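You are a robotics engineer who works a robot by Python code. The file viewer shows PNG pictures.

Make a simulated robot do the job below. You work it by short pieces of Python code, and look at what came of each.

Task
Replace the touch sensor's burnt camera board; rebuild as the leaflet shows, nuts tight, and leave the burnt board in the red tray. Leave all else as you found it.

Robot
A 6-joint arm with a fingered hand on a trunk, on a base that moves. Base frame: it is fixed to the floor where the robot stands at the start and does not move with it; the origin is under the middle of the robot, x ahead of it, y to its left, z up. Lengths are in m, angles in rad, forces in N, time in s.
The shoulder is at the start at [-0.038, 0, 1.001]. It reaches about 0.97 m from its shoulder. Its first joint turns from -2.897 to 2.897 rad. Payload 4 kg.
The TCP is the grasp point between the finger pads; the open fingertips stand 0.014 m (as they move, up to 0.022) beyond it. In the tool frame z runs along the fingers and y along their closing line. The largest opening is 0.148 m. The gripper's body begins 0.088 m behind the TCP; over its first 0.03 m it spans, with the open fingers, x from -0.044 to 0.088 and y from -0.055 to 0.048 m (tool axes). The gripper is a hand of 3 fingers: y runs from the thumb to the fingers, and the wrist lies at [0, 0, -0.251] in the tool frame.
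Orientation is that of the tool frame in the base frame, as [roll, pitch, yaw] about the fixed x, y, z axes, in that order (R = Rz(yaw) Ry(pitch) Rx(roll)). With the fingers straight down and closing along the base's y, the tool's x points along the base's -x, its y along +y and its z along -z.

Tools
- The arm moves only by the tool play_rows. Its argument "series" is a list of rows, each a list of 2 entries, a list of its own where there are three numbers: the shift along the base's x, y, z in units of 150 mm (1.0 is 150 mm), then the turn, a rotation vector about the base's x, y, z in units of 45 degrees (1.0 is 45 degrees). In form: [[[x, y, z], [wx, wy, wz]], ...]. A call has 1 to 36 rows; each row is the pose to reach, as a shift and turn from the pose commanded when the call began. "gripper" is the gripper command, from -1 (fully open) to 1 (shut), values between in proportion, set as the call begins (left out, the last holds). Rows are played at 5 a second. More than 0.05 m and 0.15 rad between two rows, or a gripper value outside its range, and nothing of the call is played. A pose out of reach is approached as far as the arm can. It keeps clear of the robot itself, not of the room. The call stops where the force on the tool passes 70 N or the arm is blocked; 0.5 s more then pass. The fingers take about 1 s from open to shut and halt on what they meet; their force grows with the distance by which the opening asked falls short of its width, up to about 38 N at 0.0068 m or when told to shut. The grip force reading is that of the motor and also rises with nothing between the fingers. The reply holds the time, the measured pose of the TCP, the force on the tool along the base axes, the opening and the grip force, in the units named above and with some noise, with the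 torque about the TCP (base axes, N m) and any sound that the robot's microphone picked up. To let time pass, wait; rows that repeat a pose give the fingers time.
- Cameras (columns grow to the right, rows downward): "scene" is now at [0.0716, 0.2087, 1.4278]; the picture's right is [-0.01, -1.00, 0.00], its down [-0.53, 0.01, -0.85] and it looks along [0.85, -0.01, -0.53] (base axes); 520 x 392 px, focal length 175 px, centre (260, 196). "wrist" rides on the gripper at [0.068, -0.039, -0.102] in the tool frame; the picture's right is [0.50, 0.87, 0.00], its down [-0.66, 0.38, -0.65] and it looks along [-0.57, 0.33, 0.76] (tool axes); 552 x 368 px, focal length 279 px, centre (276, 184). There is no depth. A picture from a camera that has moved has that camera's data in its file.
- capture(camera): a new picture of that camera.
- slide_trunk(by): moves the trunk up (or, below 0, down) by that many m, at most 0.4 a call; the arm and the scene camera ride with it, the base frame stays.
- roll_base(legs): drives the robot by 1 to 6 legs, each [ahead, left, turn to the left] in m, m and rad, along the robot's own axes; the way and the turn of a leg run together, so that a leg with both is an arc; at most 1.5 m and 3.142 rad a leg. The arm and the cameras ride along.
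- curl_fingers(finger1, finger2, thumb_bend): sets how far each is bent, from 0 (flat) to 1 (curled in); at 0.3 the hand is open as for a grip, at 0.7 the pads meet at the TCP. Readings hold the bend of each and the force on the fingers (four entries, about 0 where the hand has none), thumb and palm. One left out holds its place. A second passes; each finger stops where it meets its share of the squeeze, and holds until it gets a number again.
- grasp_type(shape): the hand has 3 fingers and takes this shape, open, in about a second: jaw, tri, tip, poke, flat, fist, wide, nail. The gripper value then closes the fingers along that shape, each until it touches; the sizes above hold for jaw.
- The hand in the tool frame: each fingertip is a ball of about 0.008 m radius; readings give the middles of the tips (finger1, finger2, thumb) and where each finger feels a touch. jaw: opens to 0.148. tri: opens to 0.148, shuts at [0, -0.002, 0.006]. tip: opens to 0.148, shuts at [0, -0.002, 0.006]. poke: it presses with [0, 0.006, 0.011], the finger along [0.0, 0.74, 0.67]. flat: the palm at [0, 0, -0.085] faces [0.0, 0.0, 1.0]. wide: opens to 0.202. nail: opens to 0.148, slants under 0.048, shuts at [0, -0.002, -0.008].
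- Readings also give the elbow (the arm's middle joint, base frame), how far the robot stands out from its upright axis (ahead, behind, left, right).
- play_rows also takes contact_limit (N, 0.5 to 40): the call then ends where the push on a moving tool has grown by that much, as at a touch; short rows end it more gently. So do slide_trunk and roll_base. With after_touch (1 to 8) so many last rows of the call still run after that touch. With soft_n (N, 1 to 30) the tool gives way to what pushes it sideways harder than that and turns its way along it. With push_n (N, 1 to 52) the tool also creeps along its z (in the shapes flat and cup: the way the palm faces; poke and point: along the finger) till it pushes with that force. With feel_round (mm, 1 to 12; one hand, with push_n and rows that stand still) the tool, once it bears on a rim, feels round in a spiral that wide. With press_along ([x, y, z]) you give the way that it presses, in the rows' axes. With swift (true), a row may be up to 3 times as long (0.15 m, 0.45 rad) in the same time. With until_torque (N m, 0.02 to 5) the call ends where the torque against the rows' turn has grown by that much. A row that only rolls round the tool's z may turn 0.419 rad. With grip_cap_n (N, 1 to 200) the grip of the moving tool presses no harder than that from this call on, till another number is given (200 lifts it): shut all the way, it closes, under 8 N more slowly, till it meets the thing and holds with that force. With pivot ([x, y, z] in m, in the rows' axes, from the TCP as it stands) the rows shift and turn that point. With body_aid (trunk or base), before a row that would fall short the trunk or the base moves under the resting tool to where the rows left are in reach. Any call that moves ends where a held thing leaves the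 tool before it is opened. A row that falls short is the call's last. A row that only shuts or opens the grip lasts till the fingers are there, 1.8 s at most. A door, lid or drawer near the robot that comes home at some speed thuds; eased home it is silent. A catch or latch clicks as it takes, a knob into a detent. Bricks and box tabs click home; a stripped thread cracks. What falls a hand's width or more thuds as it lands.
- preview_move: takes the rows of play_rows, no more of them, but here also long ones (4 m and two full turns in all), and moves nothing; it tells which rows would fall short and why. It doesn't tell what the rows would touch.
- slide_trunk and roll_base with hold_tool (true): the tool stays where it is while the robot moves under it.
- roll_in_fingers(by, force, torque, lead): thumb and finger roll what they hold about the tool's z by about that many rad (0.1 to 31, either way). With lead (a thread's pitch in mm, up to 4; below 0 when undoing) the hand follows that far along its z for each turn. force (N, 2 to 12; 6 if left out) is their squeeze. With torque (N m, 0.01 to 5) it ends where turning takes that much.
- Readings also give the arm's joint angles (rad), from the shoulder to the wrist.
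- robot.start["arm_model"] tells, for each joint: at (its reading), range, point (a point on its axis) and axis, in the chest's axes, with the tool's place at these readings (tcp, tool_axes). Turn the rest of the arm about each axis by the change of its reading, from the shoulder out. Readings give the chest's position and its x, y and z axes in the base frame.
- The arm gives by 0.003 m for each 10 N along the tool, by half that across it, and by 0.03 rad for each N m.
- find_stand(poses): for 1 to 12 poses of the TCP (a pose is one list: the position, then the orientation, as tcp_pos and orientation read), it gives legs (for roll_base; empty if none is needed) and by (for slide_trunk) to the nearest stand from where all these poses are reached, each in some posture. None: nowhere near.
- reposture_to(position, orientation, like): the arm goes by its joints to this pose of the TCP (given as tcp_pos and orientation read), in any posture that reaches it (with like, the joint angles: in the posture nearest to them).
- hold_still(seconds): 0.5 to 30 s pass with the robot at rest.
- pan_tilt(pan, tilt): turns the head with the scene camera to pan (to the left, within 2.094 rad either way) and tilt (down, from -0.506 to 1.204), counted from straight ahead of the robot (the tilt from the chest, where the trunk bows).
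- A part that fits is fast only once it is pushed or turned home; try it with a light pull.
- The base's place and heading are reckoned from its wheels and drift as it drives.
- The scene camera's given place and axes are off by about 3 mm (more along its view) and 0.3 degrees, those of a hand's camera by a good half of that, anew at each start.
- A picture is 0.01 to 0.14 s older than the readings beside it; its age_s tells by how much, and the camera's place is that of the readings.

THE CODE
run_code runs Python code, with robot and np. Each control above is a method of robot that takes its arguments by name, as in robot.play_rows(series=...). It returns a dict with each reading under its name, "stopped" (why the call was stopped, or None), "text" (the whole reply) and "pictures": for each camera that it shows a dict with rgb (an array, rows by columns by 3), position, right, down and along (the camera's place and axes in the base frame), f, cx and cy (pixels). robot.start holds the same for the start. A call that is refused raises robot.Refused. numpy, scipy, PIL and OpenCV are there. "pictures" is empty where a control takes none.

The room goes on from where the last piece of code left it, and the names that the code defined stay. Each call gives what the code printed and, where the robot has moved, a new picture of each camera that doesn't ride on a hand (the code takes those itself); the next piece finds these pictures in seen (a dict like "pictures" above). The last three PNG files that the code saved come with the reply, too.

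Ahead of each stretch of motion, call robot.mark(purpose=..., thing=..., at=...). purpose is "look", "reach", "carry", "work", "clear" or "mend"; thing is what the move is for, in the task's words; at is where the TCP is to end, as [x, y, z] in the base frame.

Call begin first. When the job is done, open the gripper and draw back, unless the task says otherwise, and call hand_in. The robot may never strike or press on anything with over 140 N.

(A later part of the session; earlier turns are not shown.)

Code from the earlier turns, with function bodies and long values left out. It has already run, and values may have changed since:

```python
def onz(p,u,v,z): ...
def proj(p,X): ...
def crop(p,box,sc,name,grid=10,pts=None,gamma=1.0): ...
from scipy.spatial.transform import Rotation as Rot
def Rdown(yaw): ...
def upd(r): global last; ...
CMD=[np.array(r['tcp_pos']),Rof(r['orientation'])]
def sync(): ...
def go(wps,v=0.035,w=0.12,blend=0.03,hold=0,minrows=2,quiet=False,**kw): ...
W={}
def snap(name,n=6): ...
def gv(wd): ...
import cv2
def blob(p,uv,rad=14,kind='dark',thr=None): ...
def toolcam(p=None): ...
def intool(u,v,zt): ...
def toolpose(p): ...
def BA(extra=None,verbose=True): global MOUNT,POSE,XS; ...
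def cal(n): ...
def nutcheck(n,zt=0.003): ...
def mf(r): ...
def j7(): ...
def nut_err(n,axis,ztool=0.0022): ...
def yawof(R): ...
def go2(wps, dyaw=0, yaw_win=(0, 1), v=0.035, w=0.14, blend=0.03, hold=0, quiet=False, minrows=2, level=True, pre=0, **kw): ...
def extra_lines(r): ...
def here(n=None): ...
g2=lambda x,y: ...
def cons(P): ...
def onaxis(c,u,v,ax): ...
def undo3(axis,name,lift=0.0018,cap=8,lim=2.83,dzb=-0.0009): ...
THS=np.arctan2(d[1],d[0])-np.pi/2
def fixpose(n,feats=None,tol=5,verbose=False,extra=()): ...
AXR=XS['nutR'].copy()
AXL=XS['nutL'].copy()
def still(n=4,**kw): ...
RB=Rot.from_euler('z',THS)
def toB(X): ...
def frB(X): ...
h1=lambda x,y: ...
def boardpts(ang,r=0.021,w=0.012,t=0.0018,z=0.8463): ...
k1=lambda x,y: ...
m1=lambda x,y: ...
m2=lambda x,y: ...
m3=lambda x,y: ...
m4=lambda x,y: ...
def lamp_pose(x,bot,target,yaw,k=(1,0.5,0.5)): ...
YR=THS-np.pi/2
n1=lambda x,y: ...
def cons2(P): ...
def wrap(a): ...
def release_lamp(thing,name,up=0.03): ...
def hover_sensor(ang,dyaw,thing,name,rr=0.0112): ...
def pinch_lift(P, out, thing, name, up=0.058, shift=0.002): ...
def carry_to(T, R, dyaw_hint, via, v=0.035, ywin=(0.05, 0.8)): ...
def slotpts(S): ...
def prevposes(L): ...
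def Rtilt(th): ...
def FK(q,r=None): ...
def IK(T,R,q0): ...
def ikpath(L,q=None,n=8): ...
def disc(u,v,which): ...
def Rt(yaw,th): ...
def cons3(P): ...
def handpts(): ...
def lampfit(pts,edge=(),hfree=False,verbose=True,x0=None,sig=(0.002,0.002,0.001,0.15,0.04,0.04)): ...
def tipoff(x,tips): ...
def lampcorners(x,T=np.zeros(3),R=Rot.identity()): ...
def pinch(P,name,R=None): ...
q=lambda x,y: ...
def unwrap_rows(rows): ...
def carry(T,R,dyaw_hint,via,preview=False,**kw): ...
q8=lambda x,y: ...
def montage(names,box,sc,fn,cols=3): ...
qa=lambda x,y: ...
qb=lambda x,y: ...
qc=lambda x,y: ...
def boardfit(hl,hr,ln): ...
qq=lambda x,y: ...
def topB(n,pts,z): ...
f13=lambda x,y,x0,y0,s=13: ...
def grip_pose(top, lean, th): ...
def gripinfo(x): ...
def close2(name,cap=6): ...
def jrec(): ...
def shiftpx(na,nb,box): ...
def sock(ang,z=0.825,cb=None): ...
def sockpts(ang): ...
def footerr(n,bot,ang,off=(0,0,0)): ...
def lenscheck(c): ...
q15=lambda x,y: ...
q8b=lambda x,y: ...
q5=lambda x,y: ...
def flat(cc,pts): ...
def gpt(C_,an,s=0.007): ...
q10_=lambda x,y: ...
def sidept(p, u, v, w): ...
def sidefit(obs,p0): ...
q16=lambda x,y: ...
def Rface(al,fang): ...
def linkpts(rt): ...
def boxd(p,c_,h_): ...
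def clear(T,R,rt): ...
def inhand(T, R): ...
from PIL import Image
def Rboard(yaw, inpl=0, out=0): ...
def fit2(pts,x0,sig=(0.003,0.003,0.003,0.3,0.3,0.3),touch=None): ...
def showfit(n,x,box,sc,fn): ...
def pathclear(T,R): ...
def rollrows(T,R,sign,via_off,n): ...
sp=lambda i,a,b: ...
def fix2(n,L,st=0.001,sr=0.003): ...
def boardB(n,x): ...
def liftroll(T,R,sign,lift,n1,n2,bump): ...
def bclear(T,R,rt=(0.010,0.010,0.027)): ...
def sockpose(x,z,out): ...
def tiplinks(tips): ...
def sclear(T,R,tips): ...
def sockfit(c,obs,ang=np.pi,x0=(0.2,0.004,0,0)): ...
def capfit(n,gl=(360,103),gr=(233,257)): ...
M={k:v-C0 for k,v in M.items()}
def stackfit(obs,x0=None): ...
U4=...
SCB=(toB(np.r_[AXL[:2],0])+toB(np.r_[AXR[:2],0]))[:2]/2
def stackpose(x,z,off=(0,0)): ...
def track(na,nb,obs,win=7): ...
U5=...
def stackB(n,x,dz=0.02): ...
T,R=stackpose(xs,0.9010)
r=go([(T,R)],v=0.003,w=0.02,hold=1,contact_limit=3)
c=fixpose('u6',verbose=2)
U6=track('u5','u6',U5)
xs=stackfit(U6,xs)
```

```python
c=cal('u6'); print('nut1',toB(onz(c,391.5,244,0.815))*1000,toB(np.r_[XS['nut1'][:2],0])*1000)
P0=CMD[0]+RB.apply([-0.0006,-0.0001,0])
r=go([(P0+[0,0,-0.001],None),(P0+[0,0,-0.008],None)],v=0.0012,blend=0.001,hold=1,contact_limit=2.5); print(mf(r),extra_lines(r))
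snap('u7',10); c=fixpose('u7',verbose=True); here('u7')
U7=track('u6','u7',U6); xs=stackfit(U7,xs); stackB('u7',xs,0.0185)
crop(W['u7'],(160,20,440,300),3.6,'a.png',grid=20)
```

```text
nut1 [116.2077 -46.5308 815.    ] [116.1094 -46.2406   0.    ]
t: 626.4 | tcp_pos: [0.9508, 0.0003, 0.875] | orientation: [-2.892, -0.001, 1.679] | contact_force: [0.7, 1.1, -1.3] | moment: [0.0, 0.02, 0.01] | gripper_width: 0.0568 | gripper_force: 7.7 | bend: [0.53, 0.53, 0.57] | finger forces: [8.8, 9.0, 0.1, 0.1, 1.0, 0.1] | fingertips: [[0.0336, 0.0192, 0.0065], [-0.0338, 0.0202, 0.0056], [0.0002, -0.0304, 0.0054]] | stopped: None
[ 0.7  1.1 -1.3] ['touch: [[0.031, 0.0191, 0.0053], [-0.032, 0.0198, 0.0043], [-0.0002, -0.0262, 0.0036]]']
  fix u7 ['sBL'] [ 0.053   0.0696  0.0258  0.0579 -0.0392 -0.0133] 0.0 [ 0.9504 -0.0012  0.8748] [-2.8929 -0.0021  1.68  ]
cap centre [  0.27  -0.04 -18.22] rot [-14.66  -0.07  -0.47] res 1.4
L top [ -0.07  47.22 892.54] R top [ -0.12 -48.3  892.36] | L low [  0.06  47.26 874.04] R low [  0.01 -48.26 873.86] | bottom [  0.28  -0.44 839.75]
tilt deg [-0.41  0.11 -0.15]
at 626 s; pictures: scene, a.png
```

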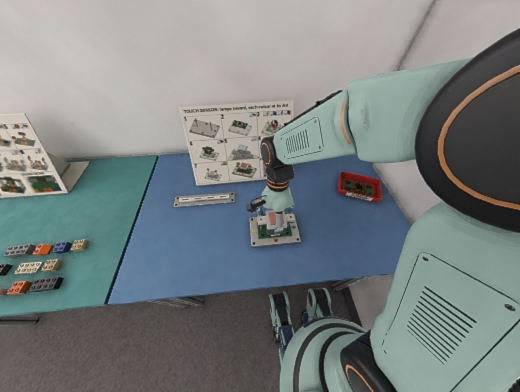

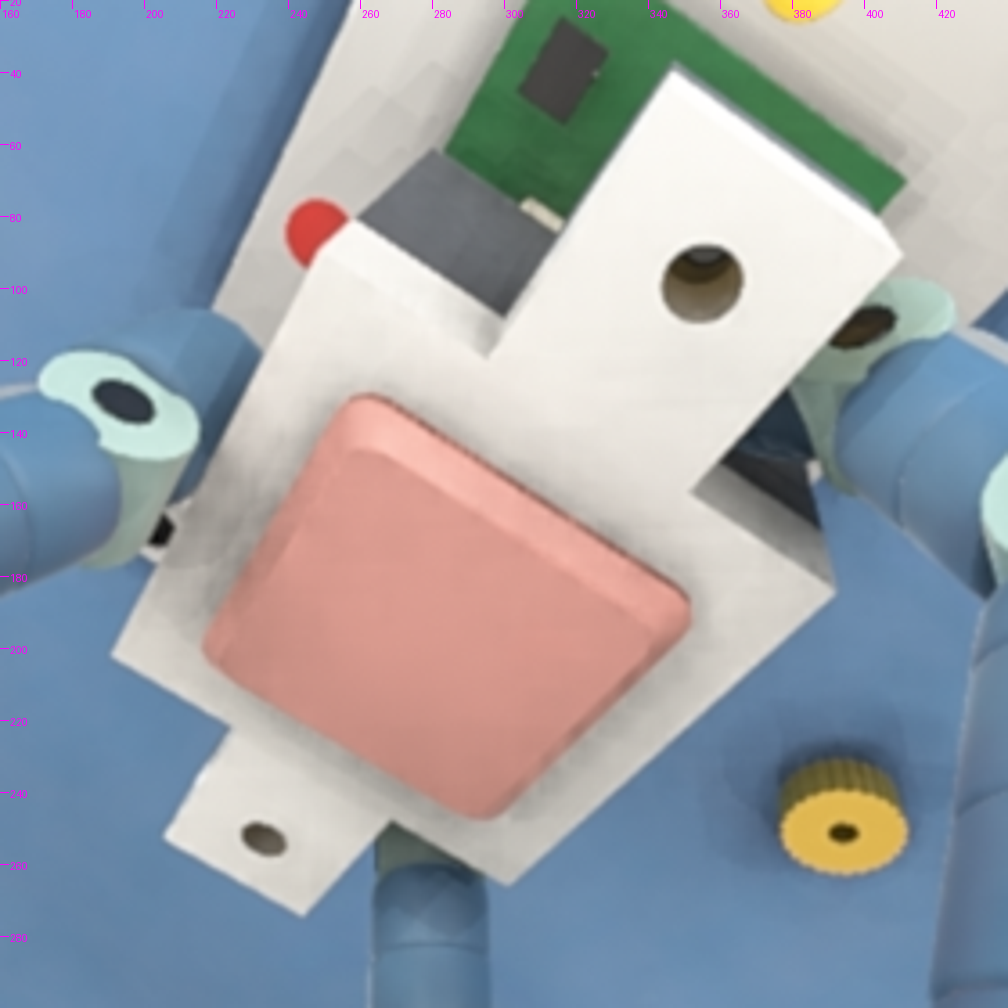

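```python
r=go([(CMD[0]+RB.apply([-0.0001,0.0003,-0.0255]),None)],v=0.002,hold=1,contact_limit=4); print(mf(r),extra_lines(r))
snap('u8',10); c=fixpose('u8',verbose=True); here('u8')
U8=track('u7','u8',{k:v for k,v in U7.items() if k not in('L','R')}); xs=stackfit(U8,xs); stackB('u8',xs,0.0185)
crop(W['u8'],(160,20,440,300),3.6,'a.png',grid=20)
```

```text
t: 629.9 | tcp_pos: [0.9505, -0.0012, 0.8516] | orientation: [-2.894, -0.001, 1.679] | contact_force: [0.2, 0.8, -0.2] | moment: [-0.02, -0.02, 0.03] | gripper_width: 0.0563 | gripper_force: 8.3 | bend: [0.53, 0.53, 0.57] | finger forces: [9.5, 9.4, 0.0, 0.0, 0.9, 0.1] | fingertips: [[0.0336, 0.0192, 0.0065], [-0.0341, 0.0198, 0.0049], [0.0002, -0.0304, 0.0054]] | stopped: stopped in row 15: the force on the tool changed by as much as was asked; the commanded pose now lies on the row's line, as far along as the tool got
[ 0.2  0.8 -0.2] ['touch: [[0.0315, 0.019, 0.0053], [-0.0323, 0.0199, 0.0044], [0.0006, -0.0264, 0.0042]]', "stopped in row 15: the force on the tool changed by as much as was asked; the commanded pose now lies on the row's line, as far along as the tool got"]
  fix u8 ['sFR', 'sBL', 'red'] [ 0.3234  0.0504 -0.0276 -0.448   0.0543  0.2825] 1.3 [ 0.9506 -0.0009  0.8515] [-2.8944 -0.0001  1.6801]
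cap centre [  0.77  -0.14 -18.89] rot [-14.57  -0.17  -0.38] res 1.3
L top [  0.23  48.04 869.75] R top [  0.05 -47.47 869.93] | L low [  0.36  48.01 851.25] R low [  0.18 -47.51 851.44] | bottom [  0.52   0.18 817.14]
tilt deg [-0.41 -0.11 -0.07]
at 630 s; pictures: scene, a.png
```

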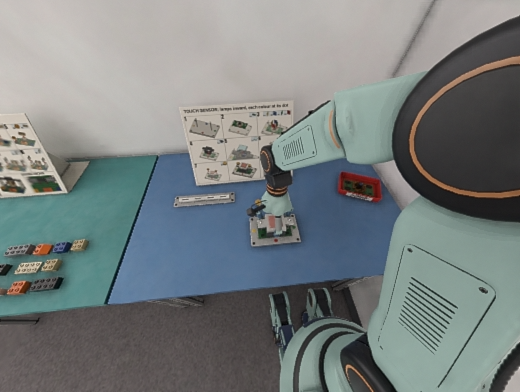

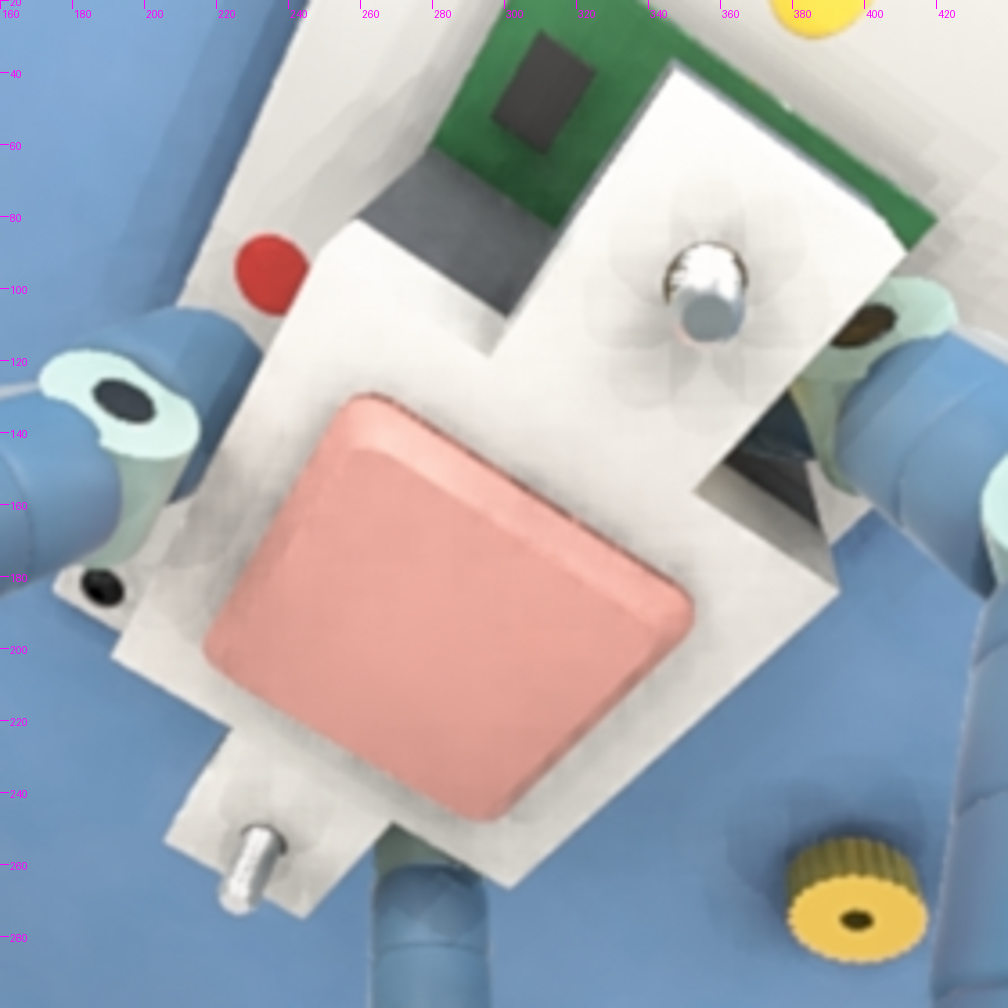

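```python
robot.mark(purpose='clear',thing='housing with window and gel cap',at=list(frB([0.0,-0.001,0.905])))
r=still(6,gripper=gv(0.108))
r=go([(CMD[0]+RB.apply([0.003,0,0.02]),None),(frB([0.003,-0.0015,0.905]),Rdown(YR))],v=0.02,w=0.1,blend=0.01,hold=1)
snap('u9',10); c=fixpose('u9',verbose=True); here('u9')
montage(['c1','u9'],(170,0,450,280),3,'a.png',cols=2)
```

```text
t: 632.2 | tcp_pos: [0.9505, -0.0012, 0.8516] | orientation: [-2.894, -0.001, 1.679] | contact_force: [0.0, -0.2, 0.0] | moment: [0.03, -0.01, -0.03] | gripper_width: 0.1084 | gripper_force: 0.1 | bend: [0.4, 0.41, 0.41] | finger forces: [0.0, 0.0, 0.1, 0.1, 0.1, 0.0] | fingertips: [[0.054, 0.031, 0.0064], [-0.0535, 0.0312, 0.0058], [-0.0006, -0.0616, 0.0059]] | stopped: None
  F [ 0.07 -0.1   0.3 ] []
t: 633.5 | tcp_pos: [0.9584, -0.0011, 0.9045] | orientation: [-3.14, -0.006, 1.685] | contact_force: [-0.6, 0.1, 0.5] | moment: [0.0, -0.03, -0.02] | gripper_width: 0.1084 | gripper_force: 0.0 | bend: [0.4, 0.41, 0.41] | finger forces: [0.1, 0.0, 0.0, 0.1, 0.0, 0.0] | fingertips: [[0.054, 0.031, 0.0064], [-0.0535, 0.0312, 0.0058], [-0.0006, -0.0616, 0.0059]] | stopped: None
  fix u9 ['sFR', 'sBR', 'sBL', 'red'] [-0.2399 -0.3783  0.5405 -0.5237  0.112   0.0191] 0.5 [ 0.9573 -0.0017  0.9048] [-3.1411 -0.0059  1.6866]
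at 634 s; pictures: scene, a.png
```

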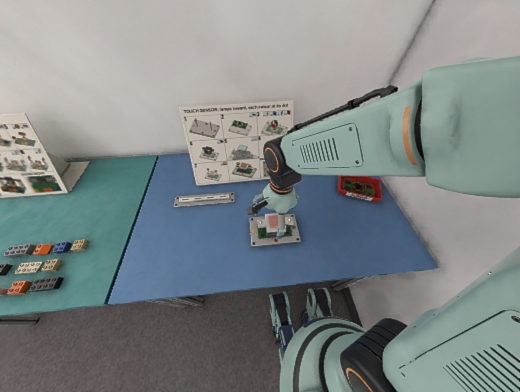

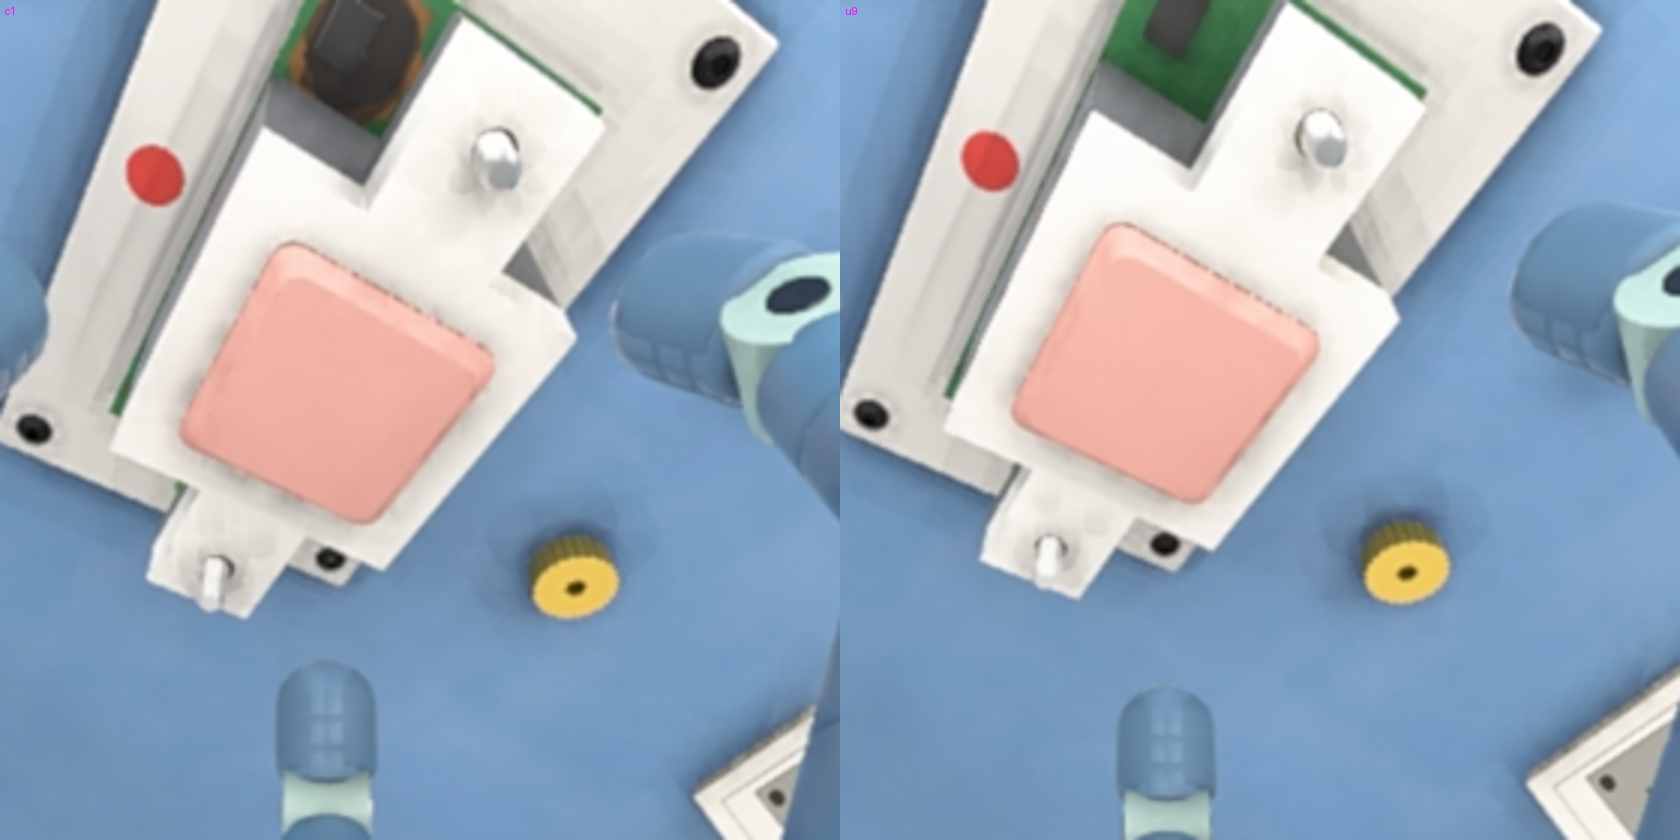

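```python
ca,cb=cal('c1'),cal('u9')
P_=dict(A=(111/3+170,450/3),B=(386/3+170,571/3),C=(577/3+170,336/3),F=(147/3+170,578/3),G=(246/3+170,619/3),J=(604/3+170,125/3))
for k,uv in P_.items():
    X=onz(ca,*uv,0.869); g=proj(cb,X); w=7
    A=W['c1']['rgb'][int(uv[1])-w:int(uv[1])+w+1,int(uv[0])-w:int(uv[0])+w+1]; Z=8; m=4
    x0,y0=int(g[0])-w-m,int(g[1])-w-m; B=W['u9']['rgb'][y0:y0+2*w+1+2*m,x0:x0+2*w+1+2*m]
    res=cv2.matchTemplate(cv2.resize(B,None,fx=Z,fy=Z,interpolation=cv2.INTER_CUBIC),cv2.resize(A,None,fx=Z,fy=Z,interpolation=cv2.INTER_CUBIC),cv2.TM_CCOEFF_NORMED); _,mx,_,loc=cv2.minMaxLoc(res)
    uv2=np.array([x0,y0])+np.array(loc)/Z+(np.array(uv)-[int(uv[0])-w,int(uv[1])-w])
    print(k,(toB(X)*1000).round(1),((toB(onz(cb,*uv2,0.869))-toB(X))*1000).round(2),round(mx,2))
print(XS['nut1'],XS['nut2'],AXR,AXL)
for n in ['a4','a5','a6','a7','a8','a9','a10','a11','a12','a13','a14','a15','a16','a17','a18','b1','b2','b3','b4','b5','b6','b7','b8','b9','b10','b11','b12']:
    T,R=POSE[n] if n in POSE else toolpose(W[n]); print(n,(toB(T)*1000).round(1),round(wrap(yawof(R)-THS),2),W[n]['tips'].round(4).tolist())
montage(['a14','a15','a16','a17','a18','b10','b11','b12'],(200,70,360,230),2.4,'a.png',cols=4)
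```

```text
A [-30.1 -31.2 869. ] [-0.18 -0.47  0.  ] 0.99
B [ 32.5 -30.9 869. ] [-0.2  -0.41  0.  ] 0.99
C [ 31.3  31.5 869. ] [-0.11 -0.62  0.  ] 0.99
F [-11.4 -58.6 869. ] [-0.12 -0.48  0.  ] 1.0
G [ 12.9 -59.1 869. ] [-0.37 -0.48  0.  ] 0.99
J [ 12.2  59.1 869. ] [ 0.23 -0.38  0.  ] 0.95
[ 1.0755 -0.0326  0.8151] [1.0674 0.0592 0.8151] [ 0.9604 -0.0477  0.8842] [0.9493 0.0475 0.8844]
a4 [ -0.2 -47.8 885.8] 0.0 [[0.0226, 0.0137, 0.0057], [-0.0232, 0.0128, 0.0059], [-0.0001, -0.0272, 0.0059]]
a5 [ -6.3 -50.2 886.8] -2.24 [[0.0406, 0.0236, 0.0058], [-0.0401, 0.0233, 0.0062], [0.0002, -0.0464, 0.006]]
a6 [  0.7 -47.4 885.6] -2.24 [[0.0232, 0.0138, 0.0073], [-0.0245, 0.0145, 0.0072], [-0.0004, -0.026, 0.0063]]
a7 [  0.2 -48.6 885.1] -2.24 [[0.015, 0.0088, 0.0062], [-0.0144, 0.0084, 0.0059], [0.0004, -0.0176, 0.0053]]
a8 [  0.3 -48.3 885. ] -1.85 [[0.015, 0.0081, 0.0059], [-0.0147, 0.0084, 0.0058], [0.0004, -0.0176, 0.0053]]
a9 [  0.1 -47.2 886.3] 1.57 [[0.015, 0.0081, 0.0059], [-0.0147, 0.0084, 0.0058], [-0.0003, -0.017, 0.0057]]
a10 [  0.1 -46.6 886.7] 1.57 [[0.016, 0.0078, 0.0063], [-0.0147, 0.0084, 0.0058], [0.0006, -0.0183, 0.0051]]
a11 [  0.5 -47.  887. ] 1.55 [[0.0149, 0.008, 0.0066], [-0.0154, 0.0086, 0.0057], [-0.0004, -0.0181, 0.0049]]
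a12 [  0.5 -48.5 890.5] 1.56 [[0.0151, 0.009, 0.0064], [-0.0157, 0.0086, 0.0063], [0.0002, -0.0186, 0.0052]]
a13 [  0.4 -48.4 890.3] 1.54 [[0.015, 0.0095, 0.006], [-0.0139, 0.0092, 0.0063], [-0.0002, -0.0169, 0.0058]]
a14 [  0.  -47.7 894.1] 1.55 [[0.0136, 0.0077, 0.0055], [-0.0156, 0.0085, 0.0051], [0.0005, -0.0179, 0.0051]]
a15 [117.6 -46.1 834.8] -1.05 [[0.015, 0.0067, 0.0059], [-0.0162, 0.0081, 0.0054], [-0.0001, -0.0188, 0.0055]]
a16 [118.1 -45.3 821.2] -1.05 [[0.015, 0.0067, 0.0059], [-0.0162, 0.0081, 0.0054], [-0.0001, -0.0188, 0.0055]]
a17 [117.4 -45.3 817.7] -1.05 [[0.015, 0.0067, 0.0059], [-0.015, 0.0077, 0.0067], [-0.0001, -0.0188, 0.0055]]
a18 [116.9 -45.2 847.7] -1.05 [[0.0236, 0.0126, 0.0055], [-0.0231, 0.0127, 0.0057], [-0.0001, -0.0266, 0.006]]
b1 [  0.2  48.4 900.2] 2.38 [[0.0236, 0.0126, 0.0055], [-0.0231, 0.0127, 0.0057], [-0.0001, -0.0266, 0.006]]
b2 [  1.1  48.1 886.6] 2.38 [[0.0205, 0.013, 0.0051], [-0.021, 0.0121, 0.0055], [-0.0001, -0.0245, 0.0055]]
b3 [  1.4  48.5 886.2] 2.38 [[0.0134, 0.0076, 0.0053], [-0.0158, 0.008, 0.0049], [0.0001, -0.0161, 0.0053]]
b4 [  0.2  49.  885.5] 2.76 [[0.0113, 0.0106, 0.0042], [-0.0154, 0.0049, 0.0049], [0.0007, -0.0152, 0.005]]
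b5 [  1.5  46.  886. ] -3.11 [[0.0088, 0.01, 0.0036], [-0.0073, 0.0135, 0.003], [-0.0007, -0.0164, 0.0066]]
b6 [ -0.1  50.7 887.4] 1.85 [[0.0167, 0.0097, 0.0064], [-0.0126, 0.0105, 0.0046], [-0.0005, -0.0159, 0.0047]]
b7 [  0.3  47.9 888.3] 1.85 [[0.0153, 0.0093, 0.0062], [-0.016, 0.0098, 0.0059], [0.0001, -0.0169, 0.0053]]
b8 [  1.4  47.5 890.3] 1.85 [[0.0152, 0.0087, 0.0064], [-0.016, 0.0091, 0.0074], [0.0008, -0.0169, 0.005]]
b9 [  1.5  47.4 891.1] 1.86 [[0.0156, 0.0092, 0.0056], [-0.0149, 0.0094, 0.0063], [-0.0003, -0.0168, 0.0049]]
b10 [  0.1  47.6 892.4] 1.86 [[0.0147, 0.0085, 0.0048], [-0.0157, 0.0089, 0.0052], [-0.0003, -0.0181, 0.0041]]
b11 [117.8  46.2 817.2] 0.15 [[0.0156, 0.0076, 0.005], [-0.0164, 0.0095, 0.0051], [-0.0001, -0.0183, 0.005]]
b12 [117.7  45.7 846.5] 0.15 [[0.0218, 0.0128, 0.0063], [-0.0236, 0.0128, 0.0057], [0.0001, -0.0256, 0.0057]]
at 634 s; pictures: a.png
```

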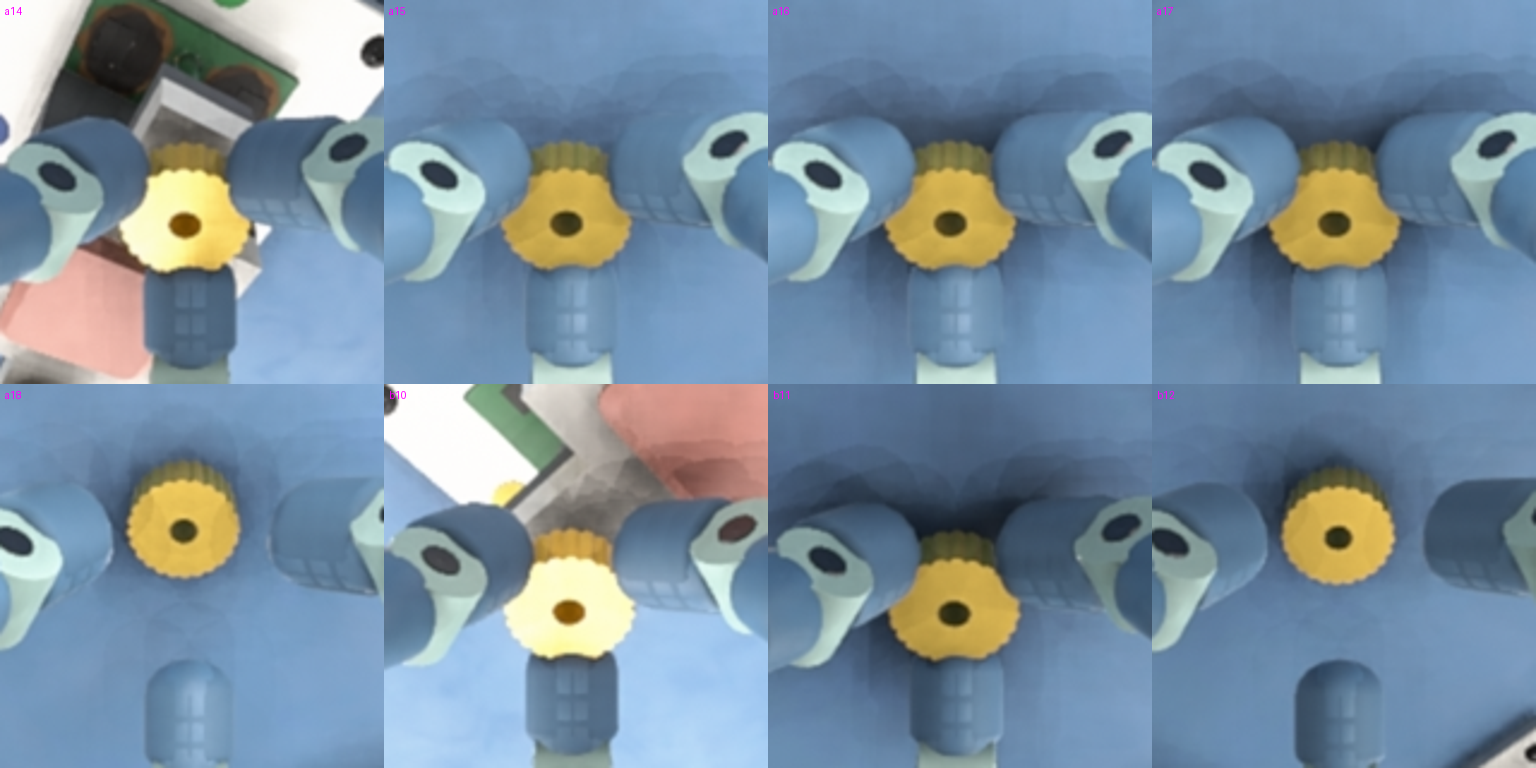

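```python
N1=frB([0.1160,-0.0464,0.8175])
robot.mark(purpose='reach',thing='first knurled nut',at=list(N1))
r=go2([frB([0.075,-0.03,0.905]),N1+[0,0,0.05],N1+[0,0,0.018]],dyaw=1.75,yaw_win=(0.05,0.9),v=0.03,hold=1,gripper=gv(0.040),grip_cap_n=8)
snap('v1',8); c=fixpose('v1',verbose=True); here('v1')
b=blob(c,proj(c,frB([0.116,-0.0464,0.8151])),rad=12); Xn=onz(c,*b[0],0.8151); print(b,toB(Xn)*1000,toB(CMD[0])*1000)
Image.fromarray(W['v1']['rgb']).resize((1104,736),Image.LANCZOS).save('w.png')
```

```text
t: 636.9 | tcp_pos: [1.0769, -0.0322, 0.835] | orientation: [3.14, 0.001, -2.849] | contact_force: [-0.1, -0.1, -0.6] | moment: [-0.01, 0.01, -0.01] | gripper_width: 0.0398 | gripper_force: 0.0 | bend: [0.59, 0.59, 0.59] | finger forces: [0.0, 0.1, 0.0, 0.0, 0.1, 0.0] | fingertips: [[0.0237, 0.014, 0.0062], [-0.0236, 0.0136, 0.0064], [-0.0004, -0.0284, 0.0059]] | stopped: None
  j7 -1.527 F [-0.1 -0.1 -0.6] []
  fix v1 ['sBL', 'blue', 'rS2'] [ 0.1156  0.7947  0.0596 -0.1925  0.3511  1.8498] 1.5 [ 1.0766 -0.0312  0.8348] [ 3.1409  0.0005 -2.8467]
(array([278.0761, 142.1398]), np.float64(95.125), False) [116.5395 -46.1916 815.1   ] [117.3892 -44.9374 834.7564]
at 637 s; pictures: scene, w.png
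```

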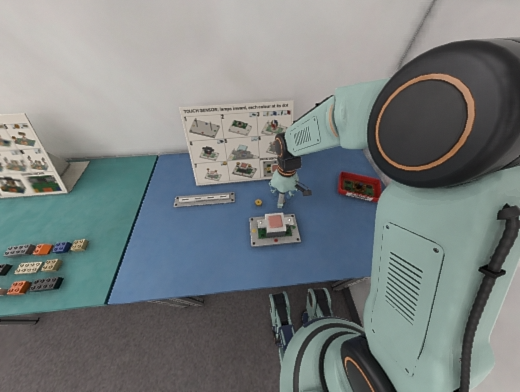

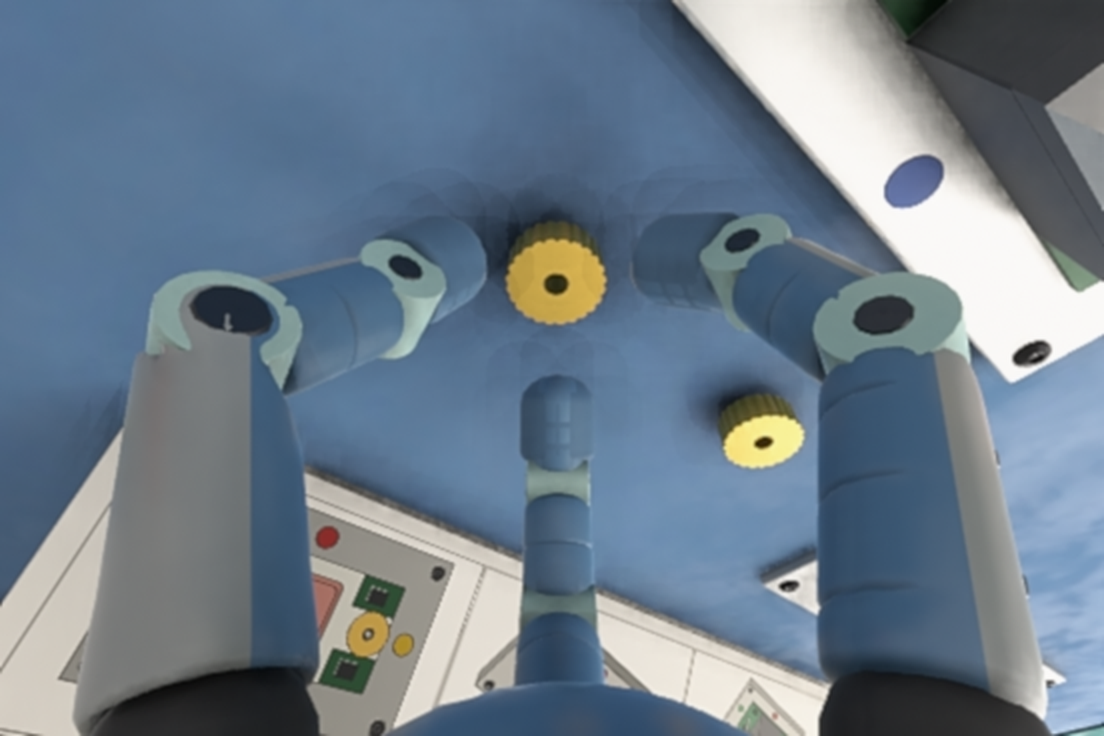

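```python
Tn=np.r_[Xn[:2],0.8175]
r=go([(Tn+[0,0,0.004],None),(Tn,None)],v=0.006,blend=0.003,hold=1,quiet=True)
snap('v2o',4); nutcheck('v2o',0.0024)
r=still(4,gripper=1.0,grip_cap_n=8)
snap('v2',6); c=fixpose('v2',verbose=True); here('v2'); nutcheck('v2',0.0024); print(toB(CMD[0]))
crop(W['v2'],(200,70,360,230),5,'a.png')
```

```text
v2o hole [279.5918 162.575 ] width 54.5 in tool by size [ 0.7452 -0.1973  2.9235] at zt [ 1.0754 -0.3978  2.4   ]
t: 639.9 | tcp_pos: [1.0754, -0.0317, 0.8182] | orientation: [-3.14, 0.001, -2.85] | contact_force: [0.2, -0.2, -0.1] | moment: [0.0, 0.0, 0.0] | gripper_width: 0.019 | gripper_force: 6.2 | bend: [0.64, 0.64, 0.66] | finger forces: [5.8, 5.4, 0.0, 0.0, 5.6, 0.1] | fingertips: [[0.0174, 0.0096, 0.0065], [-0.0163, 0.0102, 0.0064], [0.0, -0.0154, 0.0054]] | stopped: None
  F [ 0.13 -0.24  0.05] ['touch: [[0.0109, 0.0078, 0.0057], [-0.0107, 0.007, 0.0064], [0.0008, -0.009, 0.0059]]']
  fix v2 ['sBL', 'blue'] [ 0.8018 -0.0717 -0.4928 -0.1996 -0.3515  2.3163] 1.5 [ 1.0766 -0.0319  0.8179] [-3.1411  0.0013 -2.8467]
v2 hole [285.9774 166.1761] width 54.17 in tool by size [0.727  3.3306 2.4567] at zt [0.7629 3.3069 2.4   ]
[ 0.1173 -0.0457  0.8179]
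at 640 s; pictures: scene, a.png
```

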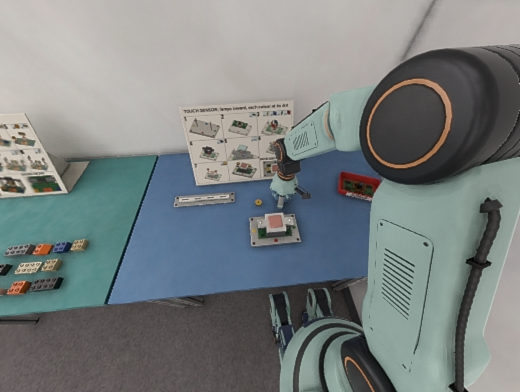

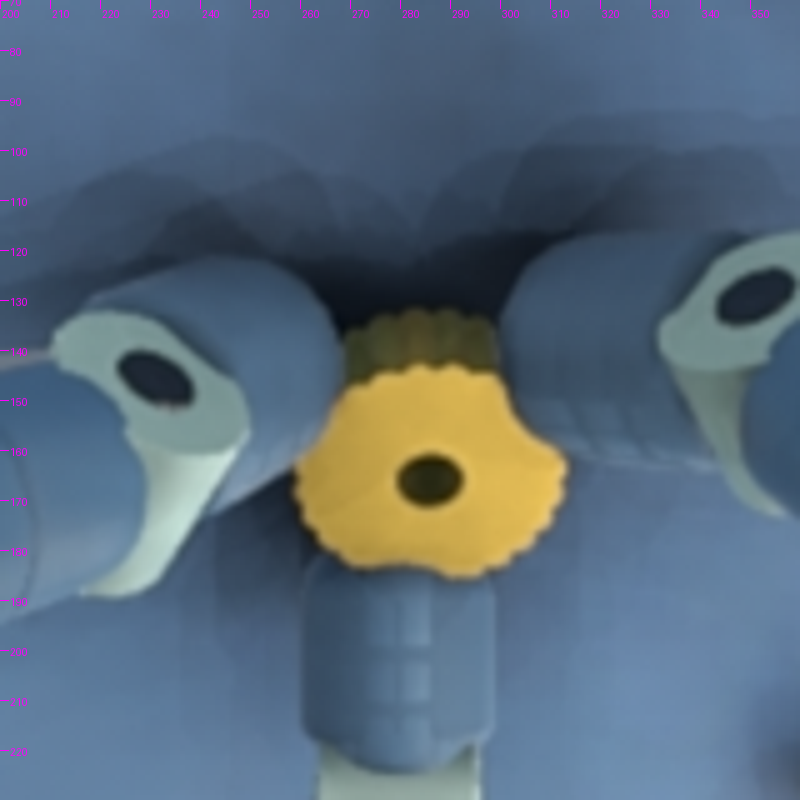

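```python
nt=np.array([0.00075,0.0033,0.0024])
Rn=Rdown(THS+1.50); Tn=np.r_[AXR[:2],0.8985]-Rn.apply(nt); ikpath([(Tn,Rn)])
robot.mark(purpose='carry',thing='first knurled nut',at=list(Tn-[0,0,0.01]))
r=carry(Tn,Rn,1.3,[np.r_[CMD[0][:2],0.87],frB([0.085,-0.047,0.912]),np.r_[Tn[:2],0.915]],v=0.028)
snap('v3',10); c=fixpose('v3',verbose=True); here('v3'); nutcheck('v3',0.0024); print(toB(CMD[0]))
Image.fromarray(W['v3']['rgb']).resize((1104,736),Image.LANCZOS).save('w.png')
crop(c,(230,100,340,210),8,'a.png',pts=[np.r_[AXR[:2],z] for z in(0.869,0.875,0.881)])
```

```text
[-0.25 -0.05  2.19 -0.07  0.8  -2.78] err 0.0000 
t: 642.9 | tcp_pos: [0.9623, -0.047, 0.9006] | orientation: [3.139, -0.006, -1.527] | contact_force: [-0.2, 0.2, -0.3] | moment: [-0.01, 0.03, -0.01] | gripper_width: 0.02 | gripper_force: 8.3 | bend: [0.64, 0.65, 0.66] | finger forces: [8.1, 6.9, 0.0, 0.0, 6.8, 0.0] | fingertips: [[0.0174, 0.0086, 0.0044], [-0.0153, 0.0097, 0.0052], [0.0, -0.0154, 0.0054]] | stopped: None
  j7 -2.766 ['touch: [[0.0123, 0.0068, 0.0047], [-0.0114, 0.0081, 0.0045], [0.0001, -0.0093, 0.0059]]']
  fix v3 ['sFR', 'sBR', 'green', 'blue', 'rS1', 'rS2'] [-0.1217  0.1281  0.3256  0.3715 -0.0398 -0.2617] 0.8 [ 0.9625 -0.0469  0.9011] [ 3.1388 -0.0068 -1.527 ]
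v3 hole [286.0986 166.7472] width 67.17 in tool by size [ 13.5883  -5.1095 -18.1724] at zt [0.5008 3.5339 2.4   ]
[ 0.0022 -0.0475  0.9011]
at 643 s; pictures: scene, w.png, a.png
```

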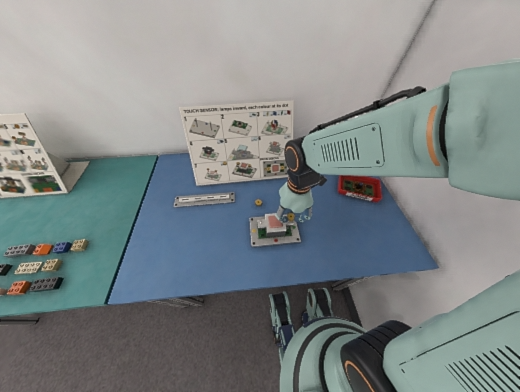

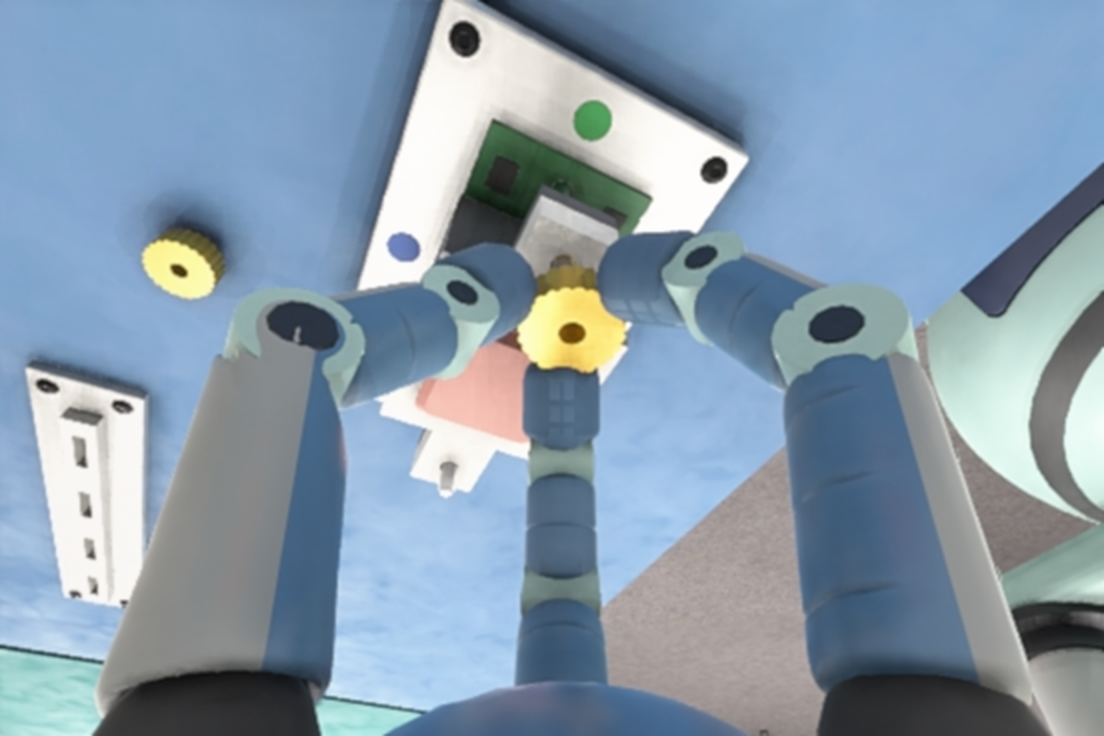

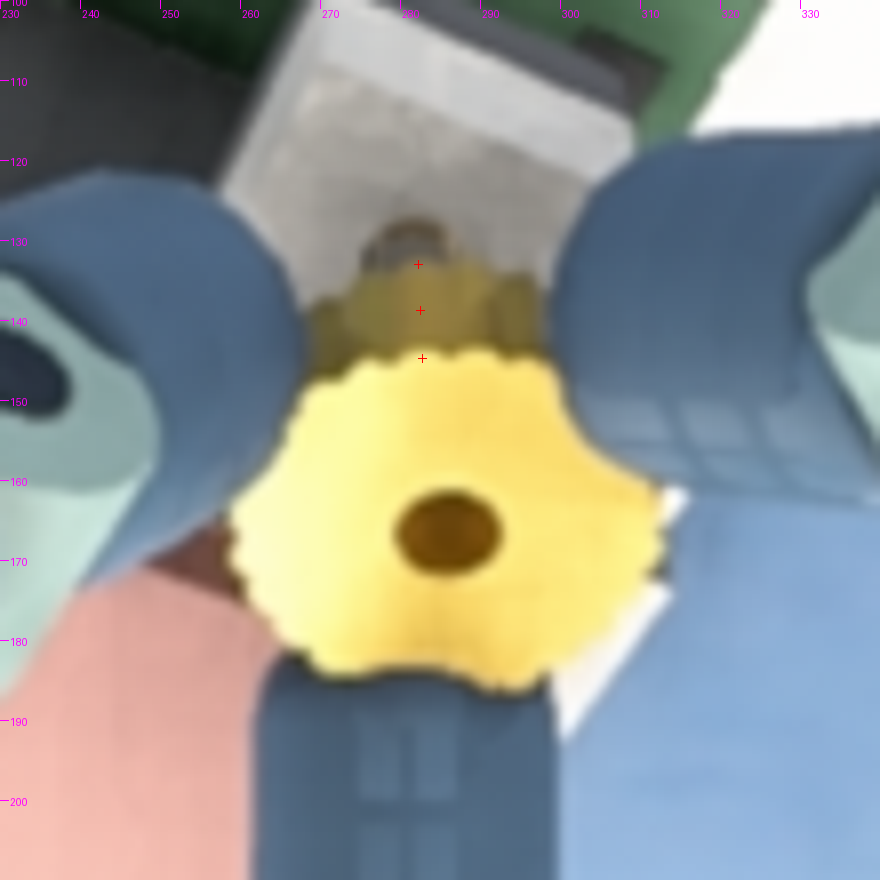

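```python
def nutB(n,zt):
    b=blob(W[n],proj(toolcam(),nt),rad=14)[0]; X=intool(*b,zt); T,R=POSE[n]; print(n,'hole px',b.round(2),'tool',(X*1000).round(2),'top B',(toB(T+R.apply(X))*1000).round(2),'bottom B',(toB(T+R.apply(X+[0,0,0.0135]))*1000).round(2)); return X,T+R.apply(X+[0,0,0.0135])
nt,nbot=nutB('v3',0.0021)
Rn=Rdown(yawof(CMD[1])); Tn=np.r_[AXR[:2],0.8828]-Rn.apply(nt+[0,0,0.0135])
r=go([(Tn,Rn)],v=0.002,hold=1,contact_limit=2)
snap('v4',10); c=fixpose('v4',verbose=True); here('v4'); nt,nbot=nutB('v4',0.0021); print('err',RB.inv().apply(nbot-AXR)*1000)
crop(c,(230,100,340,210),8,'a.png',pts=[np.r_[AXR[:2],z] for z in(0.869,0.875,0.881)])
```

```text
v3 hole px [286.1  166.75] tool [0.69 3.41 2.1 ] top B [ -1.27 -47.94 899.05] bottom B [ -1.31 -48.02 885.55]
t: 643.9 | tcp_pos: [0.9641, -0.0473, 0.8978] | orientation: [3.139, 0.004, -1.528] | contact_force: [-1.4, -0.1, -0.5] | moment: [0.02, -0.03, 0.0] | gripper_width: 0.02 | gripper_force: 7.7 | bend: [0.64, 0.65, 0.66] | finger forces: [7.7, 6.8, 0.1, 0.0, 7.1, 0.0] | fingertips: [[0.0174, 0.0086, 0.0044], [-0.0153, 0.0097, 0.0052], [0.0, -0.0154, 0.0054]] | stopped: None
  fix v4 ['sFR', 'sBR', 'green', 'blue', 'rS1', 'rS2', 'rS4'] [ 0.0372 -0.3983  0.4272 -0.7743 -0.008  -0.2453] 1.0 [ 0.9635 -0.0472  0.8987] [ 3.1392  0.002  -1.5267]
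v4 hole px [285.93 166.73] tool [0.66 3.33 2.1 ] top B [ -0.22 -48.28 896.58] bottom B [ -0.25 -48.25 883.08]
err [-0.28   -0.1903 -1.0967]
at 644 s; pictures: scene, a.png
```

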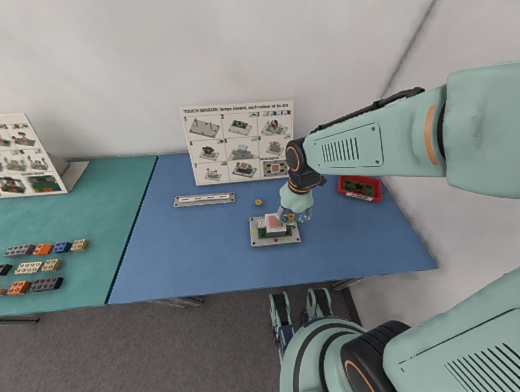

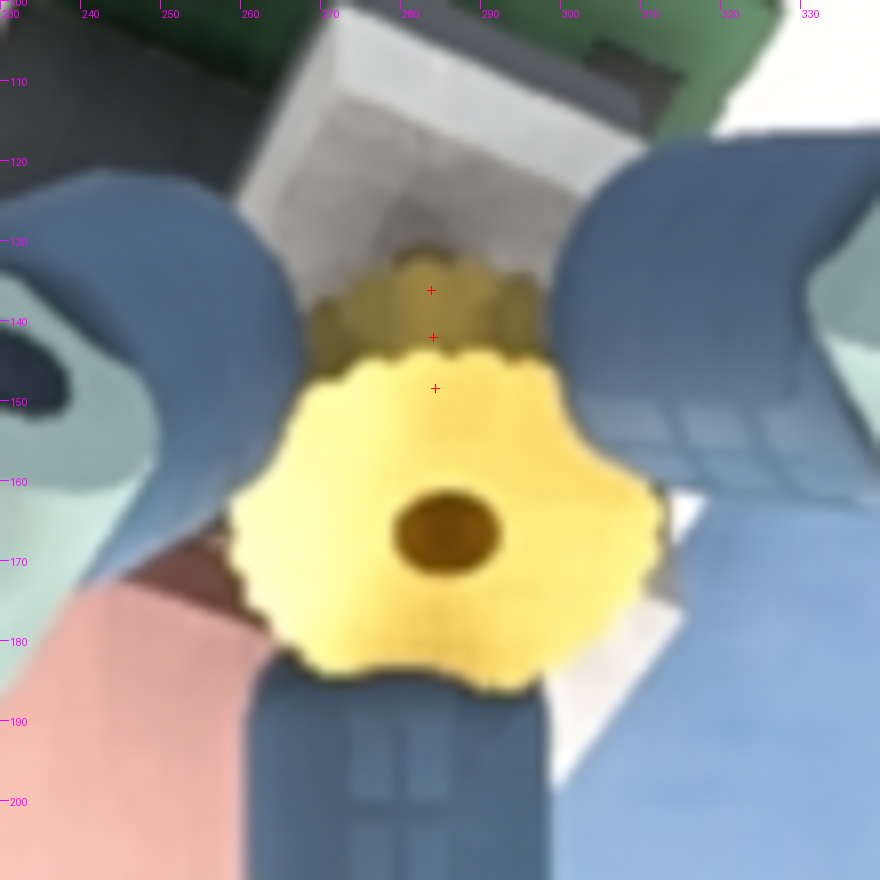

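```python
P0=CMD[0]+RB.apply([0.0002,0.0001,0])
r=go([(P0+[0,0,-0.010],None)],v=0.0012,hold=1,contact_limit=3); print(mf(r),extra_lines(r))
snap('v5',10); c=fixpose('v5',verbose=True); here('v5'); nt,nbot=nutB('v5',0.0021); print('err',RB.inv().apply(nbot-AXR)*1000)
crop(c,(230,100,340,210),8,'a.png')
```

```text
t: 646.3 | tcp_pos: [0.9641, -0.0482, 0.8897] | orientation: [3.139, 0.004, -1.528] | contact_force: [0.1, 1.0, -1.8] | moment: [-0.01, 0.01, -0.02] | gripper_width: 0.0193 | gripper_force: 7.8 | bend: [0.64, 0.64, 0.66] | finger forces: [7.2, 6.9, 0.1, 0.0, 6.6, 0.0] | fingertips: [[0.0159, 0.0102, 0.0055], [-0.0159, 0.0097, 0.0051], [0.0, -0.0154, 0.0054]] | stopped: stopped in row 10: the force on the tool changed by as much as was asked; the commanded pose now lies on the row's line, as far along as the tool got
[ 0.1  1.  -1.8] ['touch: [[0.0109, 0.0069, 0.0053], [-0.0107, 0.0066, 0.0053], [0.0001, -0.009, 0.0062]]', "stopped in row 10: the force on the tool changed by as much as was asked; the commanded pose now lies on the row's line, as far along as the tool got"]
  fix v5 ['sFR', 'sBR', 'green', 'blue', 'rS1', 'rS2', 'rS4'] [ 0.5933 -0.0521  0.2169 -1.3736 -0.176  -0.0453] 1.2 [ 0.9639 -0.0471  0.8906] [ 3.1387  0.0017 -1.527 ]
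v5 hole px [285.59 166.97] tool [0.46 3.27 2.1 ] top B [  0.25 -48.05 888.49] bottom B [  0.21 -48.03 874.99]
err [ 0.1862  0.0315 -9.1819]
at 646 s; pictures: scene, a.png
```

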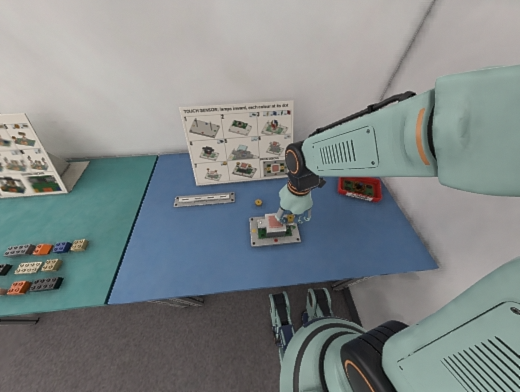

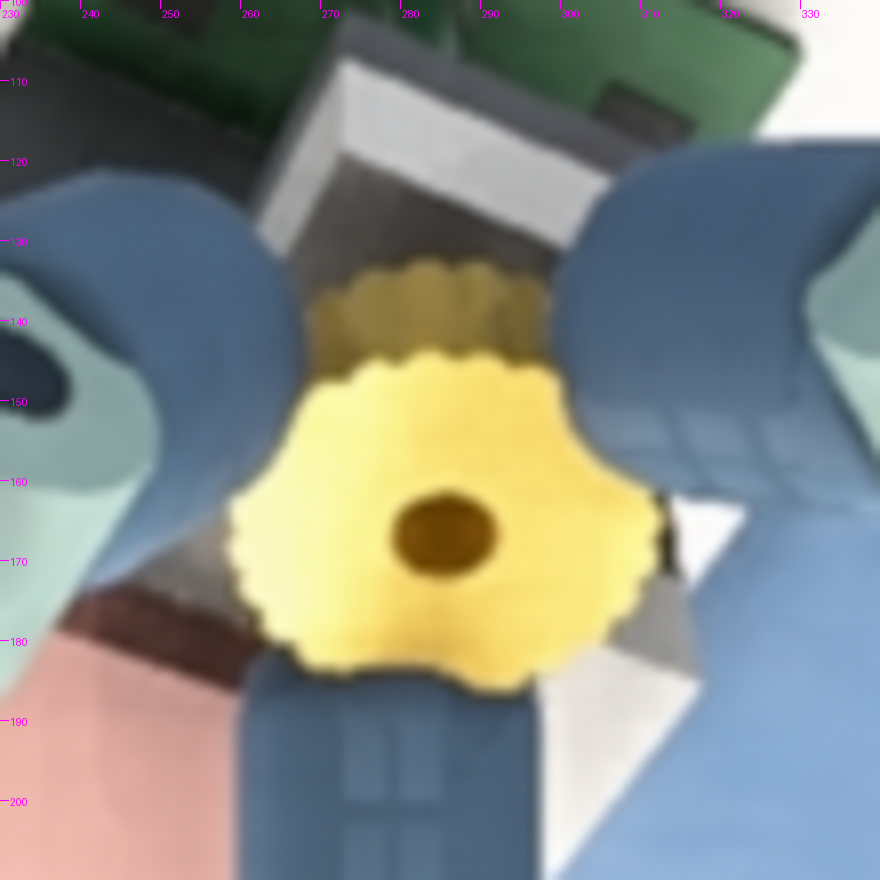

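```python
def turnp(ang,off,dz=0,dxy=(0,0),step=0.35,pre=0,hold=0,**kw):
    # turn about the vertical through the tool point off; ang>0 undoes
    n=max(int(np.ceil(abs(ang)/step))+1,2); wt=np.ones(n)
    if n>=4: wt[0]=wt[-1]=0.5
    u=np.cumsum(wt)/wt.sum(); ax=-CMD[1].apply([0,0,1.0]); o=CMD[1].apply([off[0],off[1],0]); sh=np.array([dxy[0],dxy[1],dz])
    rows=[[[0,0,0],[0,0,0]]]*pre+[[list(map(float,(o-Rot.from_rotvec(ax*ang*t).apply(o)+sh*t)/0.15)),list(map(float,ax*ang*t/(np.pi/4)))] for t in u]; rows+=[rows[-1]]*hold
    r=upd(robot.play_rows(series=rows,**kw)); sync()
    print('t',r['t'],'j7',j7(),'F',mf(r),'M',r['moment'],'w',r['gripper_width'],r['finger forces'],r['stopped'],[l for l in extra_lines(r) if not l.startswith(('touch','stopped'))]); return r
robot.mark(purpose='work',thing='first knurled nut',at=list(CMD[0]-[0,0,0.004]))
r=turnp(-(2.78-j7()),nt,dz=-0.0014,hold=2,until_torque=0.2)
snap('v6',8); z,e=nut_err('v6',AXR); here('v6'); print('nut top',z,'err',e*1000); nutB('v6',CMD[0][2]-z)
crop(W['v6'],(230,100,340,210),8,'a.png')
```

```text
t 650.2 j7 2.78 F [ 0.42 -0.21  0.27] M [0.04, 0.01, 0.04] w 0.02 [7.0, 7.4, 0.0, 0.0, 6.4, 0.0] None []
nut top 0.8872862992332586 err [-2.1384 -2.5117  0.3017]
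v6 hole px [284.9  167.45] tool [0.18 3.05 1.9 ] top B [  0.12 -47.79 887.28] bottom B [  0.11 -47.71 873.78]
at 650 s; pictures: scene, a.png
```

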